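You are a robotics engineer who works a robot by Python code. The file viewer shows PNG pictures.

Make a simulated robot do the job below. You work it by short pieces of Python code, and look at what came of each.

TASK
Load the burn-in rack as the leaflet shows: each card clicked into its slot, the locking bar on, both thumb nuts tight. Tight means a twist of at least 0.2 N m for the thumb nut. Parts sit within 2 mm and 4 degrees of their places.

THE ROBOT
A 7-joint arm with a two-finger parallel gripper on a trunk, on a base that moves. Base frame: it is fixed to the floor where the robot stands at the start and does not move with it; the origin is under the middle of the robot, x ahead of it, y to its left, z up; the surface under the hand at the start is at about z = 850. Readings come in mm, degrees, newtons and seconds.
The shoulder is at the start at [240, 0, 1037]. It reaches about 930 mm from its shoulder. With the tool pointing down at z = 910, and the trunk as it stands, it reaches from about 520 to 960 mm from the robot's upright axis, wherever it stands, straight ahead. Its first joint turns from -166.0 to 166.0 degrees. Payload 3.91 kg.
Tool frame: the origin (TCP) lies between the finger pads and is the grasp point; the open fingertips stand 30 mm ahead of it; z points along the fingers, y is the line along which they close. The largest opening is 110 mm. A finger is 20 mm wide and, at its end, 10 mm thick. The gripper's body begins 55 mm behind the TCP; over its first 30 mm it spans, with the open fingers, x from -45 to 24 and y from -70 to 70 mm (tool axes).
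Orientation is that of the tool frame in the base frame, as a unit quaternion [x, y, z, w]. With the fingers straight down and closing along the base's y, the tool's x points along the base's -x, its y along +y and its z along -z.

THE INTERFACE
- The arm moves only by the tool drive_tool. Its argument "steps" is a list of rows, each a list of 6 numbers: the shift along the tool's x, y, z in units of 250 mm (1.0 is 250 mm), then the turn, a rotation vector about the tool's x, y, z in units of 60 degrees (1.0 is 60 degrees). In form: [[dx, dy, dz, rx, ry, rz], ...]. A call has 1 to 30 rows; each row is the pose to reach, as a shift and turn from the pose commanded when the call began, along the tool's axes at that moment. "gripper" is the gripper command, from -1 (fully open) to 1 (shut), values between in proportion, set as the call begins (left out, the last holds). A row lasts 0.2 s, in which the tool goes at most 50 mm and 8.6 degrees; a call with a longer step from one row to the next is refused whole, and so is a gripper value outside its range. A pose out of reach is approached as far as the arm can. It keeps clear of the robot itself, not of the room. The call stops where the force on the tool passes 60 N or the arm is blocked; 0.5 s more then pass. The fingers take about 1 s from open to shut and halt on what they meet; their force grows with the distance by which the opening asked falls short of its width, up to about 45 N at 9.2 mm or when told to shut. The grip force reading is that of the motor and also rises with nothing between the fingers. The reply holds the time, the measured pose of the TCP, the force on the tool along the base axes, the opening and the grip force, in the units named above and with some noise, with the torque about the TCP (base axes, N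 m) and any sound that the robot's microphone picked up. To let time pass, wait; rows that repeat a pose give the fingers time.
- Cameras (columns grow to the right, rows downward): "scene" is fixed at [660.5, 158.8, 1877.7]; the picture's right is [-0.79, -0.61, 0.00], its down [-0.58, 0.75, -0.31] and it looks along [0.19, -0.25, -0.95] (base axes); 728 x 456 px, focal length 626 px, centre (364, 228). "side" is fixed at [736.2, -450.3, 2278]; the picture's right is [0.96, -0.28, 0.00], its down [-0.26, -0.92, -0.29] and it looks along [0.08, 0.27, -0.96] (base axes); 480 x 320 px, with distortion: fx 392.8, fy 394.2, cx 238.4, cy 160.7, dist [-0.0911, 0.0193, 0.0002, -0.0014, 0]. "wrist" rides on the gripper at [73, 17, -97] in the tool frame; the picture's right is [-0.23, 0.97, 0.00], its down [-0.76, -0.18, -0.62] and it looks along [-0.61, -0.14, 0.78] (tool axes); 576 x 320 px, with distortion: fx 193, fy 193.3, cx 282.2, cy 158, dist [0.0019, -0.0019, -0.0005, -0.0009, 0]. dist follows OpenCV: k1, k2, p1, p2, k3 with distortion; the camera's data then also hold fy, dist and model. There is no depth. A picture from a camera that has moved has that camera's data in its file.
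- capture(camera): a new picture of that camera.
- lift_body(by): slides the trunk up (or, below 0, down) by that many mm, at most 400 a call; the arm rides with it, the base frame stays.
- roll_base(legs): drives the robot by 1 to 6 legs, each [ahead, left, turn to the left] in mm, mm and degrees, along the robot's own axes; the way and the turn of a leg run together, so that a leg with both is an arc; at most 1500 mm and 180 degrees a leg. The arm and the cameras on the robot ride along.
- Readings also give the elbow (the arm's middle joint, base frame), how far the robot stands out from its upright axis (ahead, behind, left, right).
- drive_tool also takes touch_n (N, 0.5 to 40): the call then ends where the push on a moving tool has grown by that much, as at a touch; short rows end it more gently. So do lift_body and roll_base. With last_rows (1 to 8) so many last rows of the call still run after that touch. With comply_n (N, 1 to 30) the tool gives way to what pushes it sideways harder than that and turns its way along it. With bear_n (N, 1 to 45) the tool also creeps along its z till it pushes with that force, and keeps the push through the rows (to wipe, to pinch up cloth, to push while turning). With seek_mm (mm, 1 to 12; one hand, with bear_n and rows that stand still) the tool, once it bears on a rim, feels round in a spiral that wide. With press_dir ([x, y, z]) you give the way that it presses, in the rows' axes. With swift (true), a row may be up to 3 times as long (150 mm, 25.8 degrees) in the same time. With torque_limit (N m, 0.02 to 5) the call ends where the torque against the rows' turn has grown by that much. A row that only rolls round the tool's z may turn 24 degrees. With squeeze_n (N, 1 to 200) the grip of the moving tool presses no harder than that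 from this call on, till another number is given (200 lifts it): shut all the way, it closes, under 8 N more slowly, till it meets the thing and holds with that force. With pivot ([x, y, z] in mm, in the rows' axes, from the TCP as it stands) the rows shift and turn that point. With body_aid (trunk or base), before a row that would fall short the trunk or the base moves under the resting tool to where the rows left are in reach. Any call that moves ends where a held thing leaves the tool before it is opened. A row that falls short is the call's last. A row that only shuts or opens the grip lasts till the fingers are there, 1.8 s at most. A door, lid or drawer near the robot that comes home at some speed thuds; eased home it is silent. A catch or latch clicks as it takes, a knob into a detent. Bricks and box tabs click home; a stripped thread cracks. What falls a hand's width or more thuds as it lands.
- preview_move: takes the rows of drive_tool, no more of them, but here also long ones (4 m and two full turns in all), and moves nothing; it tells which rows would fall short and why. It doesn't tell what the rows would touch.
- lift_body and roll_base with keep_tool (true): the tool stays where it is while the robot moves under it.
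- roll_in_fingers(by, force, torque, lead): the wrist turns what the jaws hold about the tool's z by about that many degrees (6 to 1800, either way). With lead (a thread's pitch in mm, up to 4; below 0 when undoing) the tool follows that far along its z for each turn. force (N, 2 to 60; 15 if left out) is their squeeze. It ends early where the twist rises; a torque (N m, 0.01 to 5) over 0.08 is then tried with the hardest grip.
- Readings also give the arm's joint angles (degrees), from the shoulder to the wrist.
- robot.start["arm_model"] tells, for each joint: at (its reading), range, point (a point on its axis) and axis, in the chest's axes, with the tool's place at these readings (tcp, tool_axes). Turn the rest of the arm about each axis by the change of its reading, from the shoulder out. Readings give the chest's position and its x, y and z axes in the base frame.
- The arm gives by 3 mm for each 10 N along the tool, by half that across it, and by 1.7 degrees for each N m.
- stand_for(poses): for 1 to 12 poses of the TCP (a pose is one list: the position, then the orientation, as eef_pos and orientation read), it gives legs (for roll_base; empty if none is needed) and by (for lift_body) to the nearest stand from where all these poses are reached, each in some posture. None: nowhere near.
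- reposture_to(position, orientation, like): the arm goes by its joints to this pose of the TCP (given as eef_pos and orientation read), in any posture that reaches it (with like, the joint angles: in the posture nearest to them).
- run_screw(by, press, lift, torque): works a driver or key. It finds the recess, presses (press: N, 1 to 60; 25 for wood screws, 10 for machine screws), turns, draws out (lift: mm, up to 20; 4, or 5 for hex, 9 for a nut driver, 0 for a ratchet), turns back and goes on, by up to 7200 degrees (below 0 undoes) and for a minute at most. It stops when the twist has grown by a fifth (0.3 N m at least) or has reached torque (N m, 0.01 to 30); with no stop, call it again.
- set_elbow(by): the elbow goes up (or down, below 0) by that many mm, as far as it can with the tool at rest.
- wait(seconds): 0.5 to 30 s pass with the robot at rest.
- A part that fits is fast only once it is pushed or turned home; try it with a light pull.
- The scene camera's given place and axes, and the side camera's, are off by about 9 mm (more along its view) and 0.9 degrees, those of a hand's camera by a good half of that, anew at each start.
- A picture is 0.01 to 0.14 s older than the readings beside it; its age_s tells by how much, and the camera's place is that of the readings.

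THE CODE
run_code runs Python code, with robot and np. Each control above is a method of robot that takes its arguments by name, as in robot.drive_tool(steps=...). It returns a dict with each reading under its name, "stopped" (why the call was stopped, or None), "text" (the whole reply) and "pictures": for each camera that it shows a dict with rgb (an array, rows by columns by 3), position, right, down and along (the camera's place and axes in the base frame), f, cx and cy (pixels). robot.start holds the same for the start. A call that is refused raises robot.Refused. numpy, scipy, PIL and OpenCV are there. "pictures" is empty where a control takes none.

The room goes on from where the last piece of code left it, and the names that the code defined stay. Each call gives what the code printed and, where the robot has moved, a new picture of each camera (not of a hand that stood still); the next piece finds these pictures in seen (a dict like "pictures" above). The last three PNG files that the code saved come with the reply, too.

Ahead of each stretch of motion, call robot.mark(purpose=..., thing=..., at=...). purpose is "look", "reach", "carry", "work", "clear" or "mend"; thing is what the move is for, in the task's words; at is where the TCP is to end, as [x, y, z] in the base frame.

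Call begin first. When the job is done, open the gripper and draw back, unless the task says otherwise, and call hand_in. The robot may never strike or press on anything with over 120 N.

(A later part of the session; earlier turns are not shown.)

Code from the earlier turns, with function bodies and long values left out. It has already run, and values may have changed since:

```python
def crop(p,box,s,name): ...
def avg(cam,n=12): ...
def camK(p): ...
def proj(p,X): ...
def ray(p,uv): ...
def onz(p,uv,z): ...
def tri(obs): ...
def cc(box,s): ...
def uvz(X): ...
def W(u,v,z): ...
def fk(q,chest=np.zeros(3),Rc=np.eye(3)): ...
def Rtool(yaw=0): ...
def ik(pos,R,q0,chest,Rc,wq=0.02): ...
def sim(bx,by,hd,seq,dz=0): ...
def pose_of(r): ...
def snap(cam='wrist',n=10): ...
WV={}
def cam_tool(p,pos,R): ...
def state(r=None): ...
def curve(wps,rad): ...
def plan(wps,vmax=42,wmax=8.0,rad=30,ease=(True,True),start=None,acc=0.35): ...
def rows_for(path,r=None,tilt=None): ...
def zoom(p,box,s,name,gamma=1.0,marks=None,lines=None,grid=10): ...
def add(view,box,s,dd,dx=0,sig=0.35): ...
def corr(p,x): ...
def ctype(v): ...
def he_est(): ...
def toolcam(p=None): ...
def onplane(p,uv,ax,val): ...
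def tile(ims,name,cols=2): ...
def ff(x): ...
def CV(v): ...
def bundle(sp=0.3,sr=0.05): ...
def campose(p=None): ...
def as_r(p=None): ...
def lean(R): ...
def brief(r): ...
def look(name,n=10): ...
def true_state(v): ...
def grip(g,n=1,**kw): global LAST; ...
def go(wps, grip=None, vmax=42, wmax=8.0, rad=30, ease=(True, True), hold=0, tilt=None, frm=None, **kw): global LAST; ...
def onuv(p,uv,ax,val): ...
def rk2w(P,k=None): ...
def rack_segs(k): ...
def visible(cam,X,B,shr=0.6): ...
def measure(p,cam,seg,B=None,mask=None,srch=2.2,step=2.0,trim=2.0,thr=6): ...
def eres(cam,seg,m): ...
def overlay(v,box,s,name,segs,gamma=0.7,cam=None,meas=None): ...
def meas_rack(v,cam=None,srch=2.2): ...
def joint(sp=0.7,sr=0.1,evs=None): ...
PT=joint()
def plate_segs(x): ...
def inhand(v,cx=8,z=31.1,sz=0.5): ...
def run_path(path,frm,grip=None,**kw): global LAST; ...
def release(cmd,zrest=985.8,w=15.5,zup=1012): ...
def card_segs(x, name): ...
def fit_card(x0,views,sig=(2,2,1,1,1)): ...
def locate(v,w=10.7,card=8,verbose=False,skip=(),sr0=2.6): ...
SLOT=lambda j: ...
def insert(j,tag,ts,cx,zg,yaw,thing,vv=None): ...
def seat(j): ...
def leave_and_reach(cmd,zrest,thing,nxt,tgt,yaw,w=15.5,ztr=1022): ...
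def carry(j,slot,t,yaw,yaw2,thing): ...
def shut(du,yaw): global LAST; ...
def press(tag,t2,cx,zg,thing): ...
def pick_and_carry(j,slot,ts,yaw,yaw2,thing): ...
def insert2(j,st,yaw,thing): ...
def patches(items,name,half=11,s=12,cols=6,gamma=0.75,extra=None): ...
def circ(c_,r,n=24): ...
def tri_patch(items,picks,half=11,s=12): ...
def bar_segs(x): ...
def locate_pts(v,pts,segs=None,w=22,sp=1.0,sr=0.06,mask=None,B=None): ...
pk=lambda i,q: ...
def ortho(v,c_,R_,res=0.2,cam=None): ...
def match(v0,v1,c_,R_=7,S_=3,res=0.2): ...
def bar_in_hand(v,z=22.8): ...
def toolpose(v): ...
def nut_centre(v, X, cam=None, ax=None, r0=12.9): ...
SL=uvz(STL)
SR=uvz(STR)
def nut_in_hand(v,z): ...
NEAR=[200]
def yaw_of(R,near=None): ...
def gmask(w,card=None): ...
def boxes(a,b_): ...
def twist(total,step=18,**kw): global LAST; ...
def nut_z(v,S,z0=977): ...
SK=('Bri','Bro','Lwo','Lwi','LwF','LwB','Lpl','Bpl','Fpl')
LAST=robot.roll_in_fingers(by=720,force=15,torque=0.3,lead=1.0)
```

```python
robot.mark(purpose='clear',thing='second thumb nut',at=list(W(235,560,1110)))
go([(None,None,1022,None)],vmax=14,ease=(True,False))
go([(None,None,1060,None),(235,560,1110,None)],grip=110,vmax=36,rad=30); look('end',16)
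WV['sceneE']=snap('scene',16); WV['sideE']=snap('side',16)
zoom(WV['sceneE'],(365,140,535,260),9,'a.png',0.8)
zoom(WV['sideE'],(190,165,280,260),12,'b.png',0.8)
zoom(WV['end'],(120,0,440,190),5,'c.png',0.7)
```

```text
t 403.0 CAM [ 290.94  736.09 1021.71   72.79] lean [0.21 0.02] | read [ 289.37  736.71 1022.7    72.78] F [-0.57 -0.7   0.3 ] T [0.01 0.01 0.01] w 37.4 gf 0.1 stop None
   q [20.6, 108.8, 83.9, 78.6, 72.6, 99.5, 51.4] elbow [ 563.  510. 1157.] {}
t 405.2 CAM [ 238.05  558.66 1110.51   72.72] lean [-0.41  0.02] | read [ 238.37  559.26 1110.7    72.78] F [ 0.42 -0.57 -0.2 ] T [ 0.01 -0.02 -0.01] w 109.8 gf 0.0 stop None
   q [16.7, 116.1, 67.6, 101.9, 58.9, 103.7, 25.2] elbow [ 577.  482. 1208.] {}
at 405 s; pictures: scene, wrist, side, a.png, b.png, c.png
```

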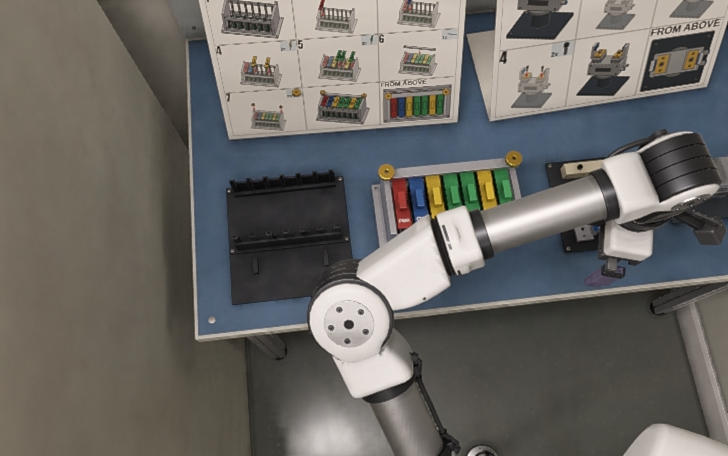

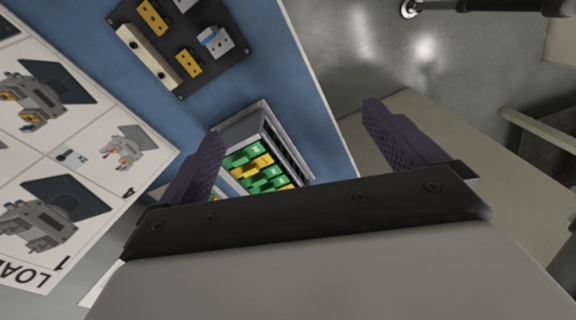

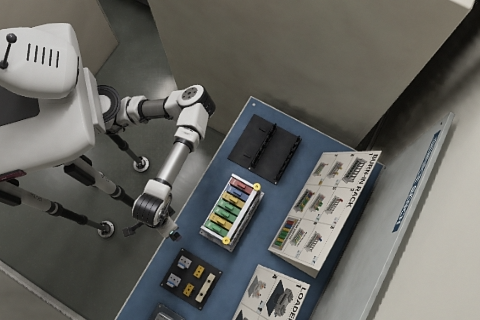

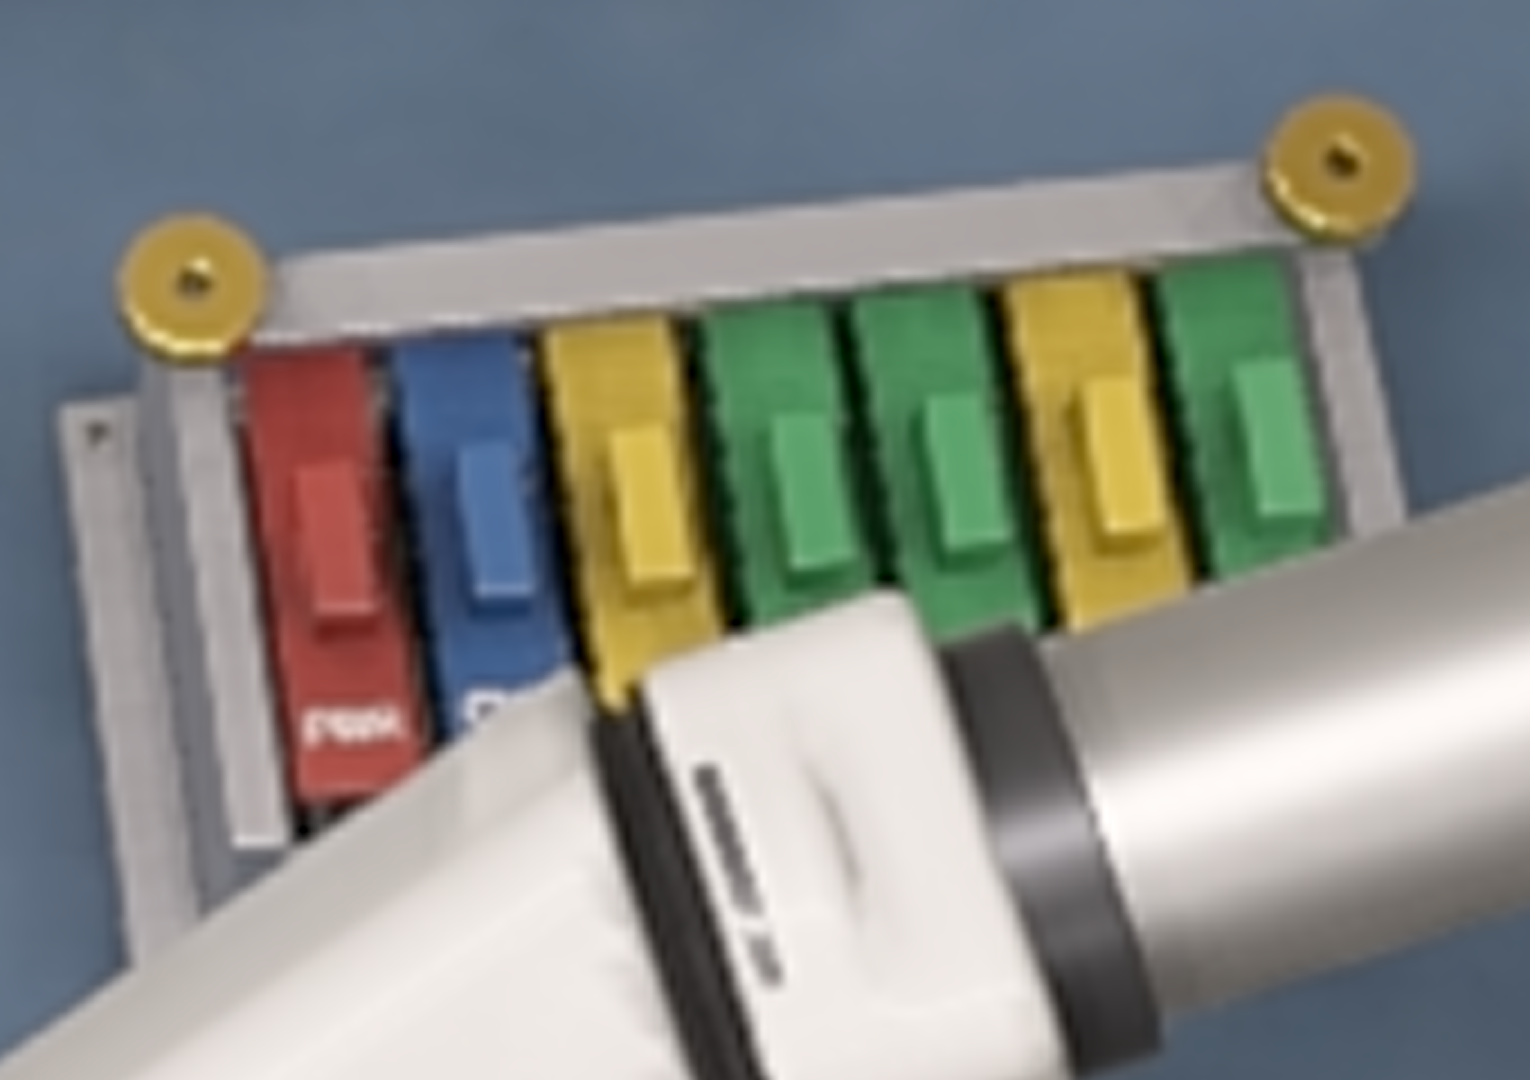

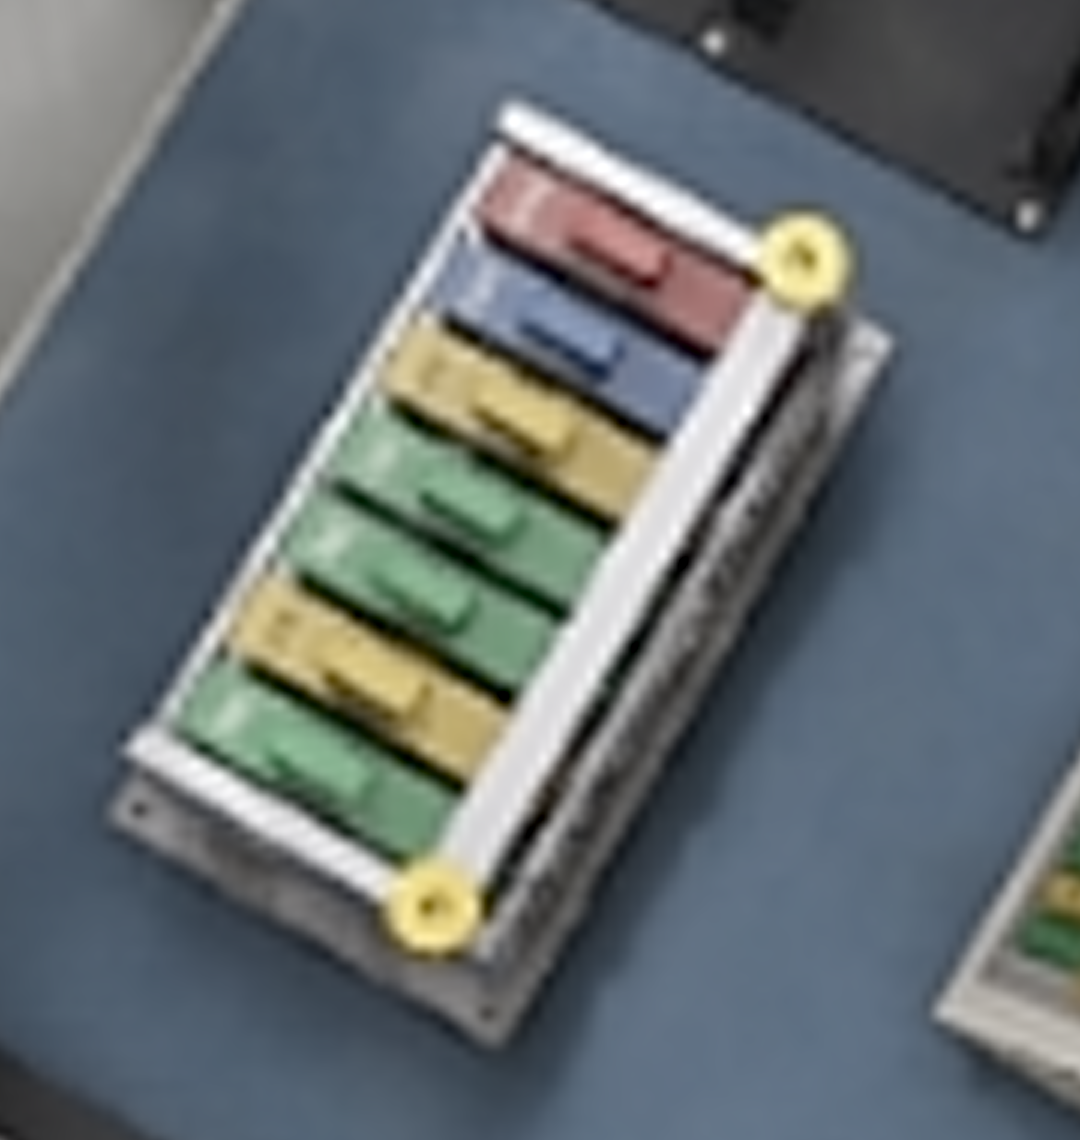

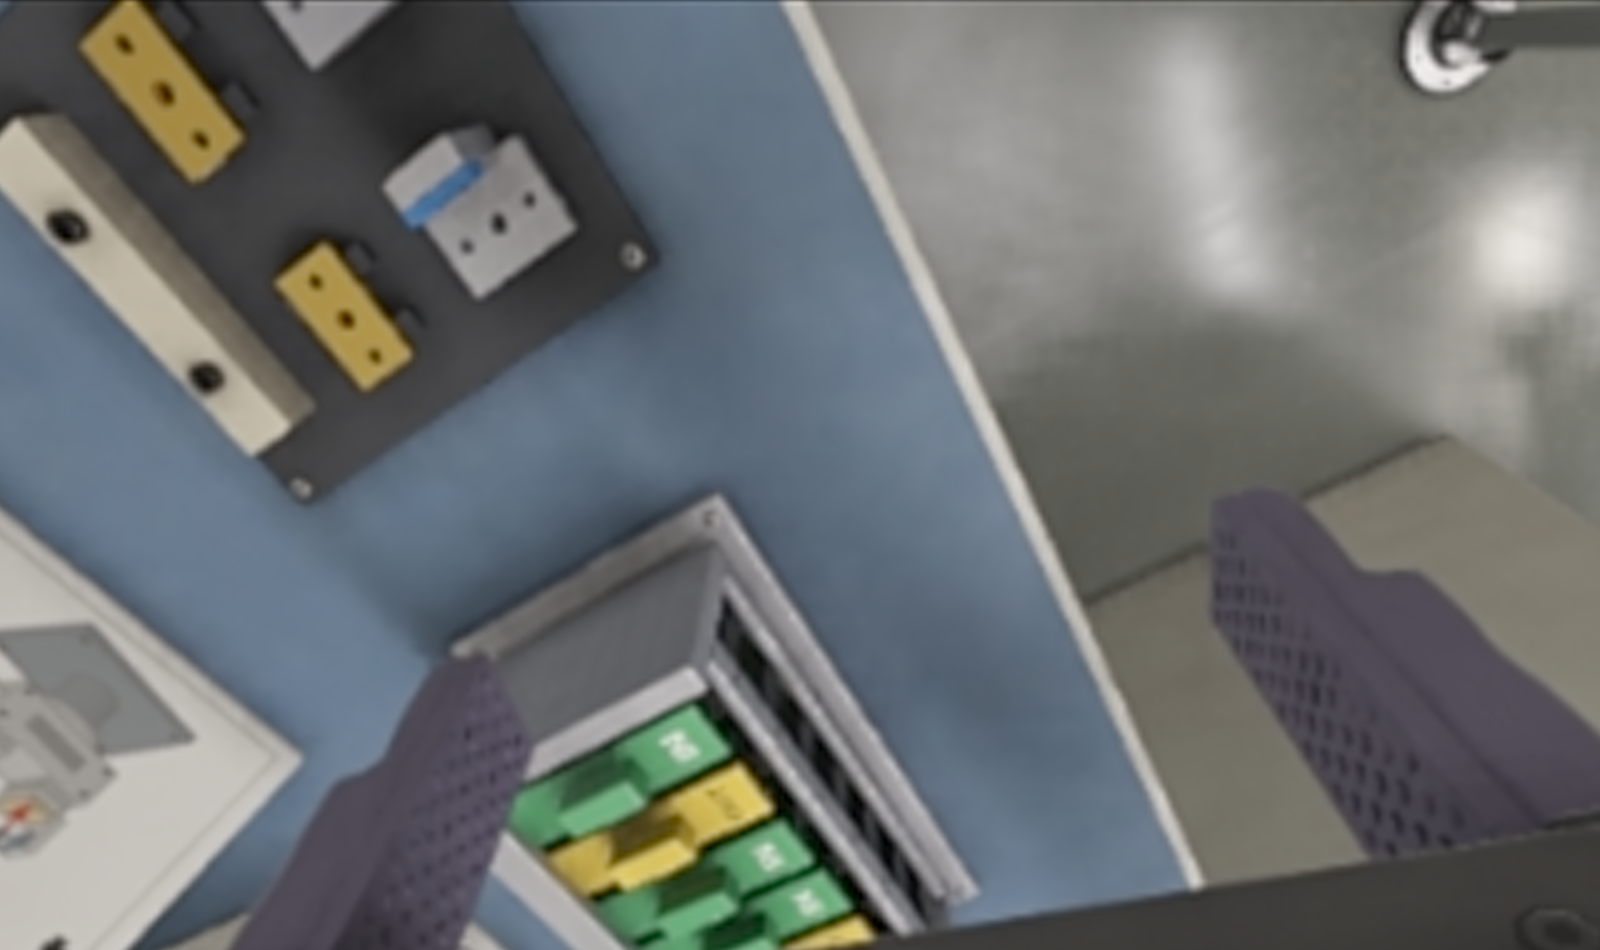

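```python
nut_z('sceneE',SL,976); nut_z('sceneE',SR,976)
for j in range(1,8):
    q,d_,sc_=match('scene4','sceneE',W(SLOT(j),689,971),9); print('card',j,'shift since seating',d_,round(float(sc_),2))
for n in('brL','brR','grL','grR','beL','beR'): print(n,match('side','sideE',PT[n],16,5)[1:])
```

```text
sceneE nut top [496.71 736.19 975.98] r 12.89 phase -11.0
sceneE nut top [289.84 735.38 975.2 ] r 13.06 phase -0.8
card 1 shift since seating [0.03 0.14] 0.99
card 2 shift since seating [-0.07 -0.09] 1.0
card 3 shift since seating [-0.07 -0.21] 1.0
card 4 shift since seating [-0.03 -0.02] 1.0
card 5 shift since seating [-0.05  0.04] 1.0
card 6 shift since seating [-0.05 -0.04] 1.0
card 7 shift since seating [0.   0.36] 0.99
brL (array([0.08, 0.11]), np.float32(0.9884153))
brR (array([0.04, 0.07]), np.float32(0.9902129))
grL (array([0.2 , 0.14]), np.float32(0.9509435))
grR (array([-0.05,  0.06]), np.float32(0.9907182))
beL (array([ 0.02, -0.  ]), np.float32(0.9997715))
beR (array([ 0.03, -0.01]), np.float32(0.9995236))
at 405 s; pictures: none, as the robot has not moved
```

Request:
hand_in()

```text
Handed in.
```

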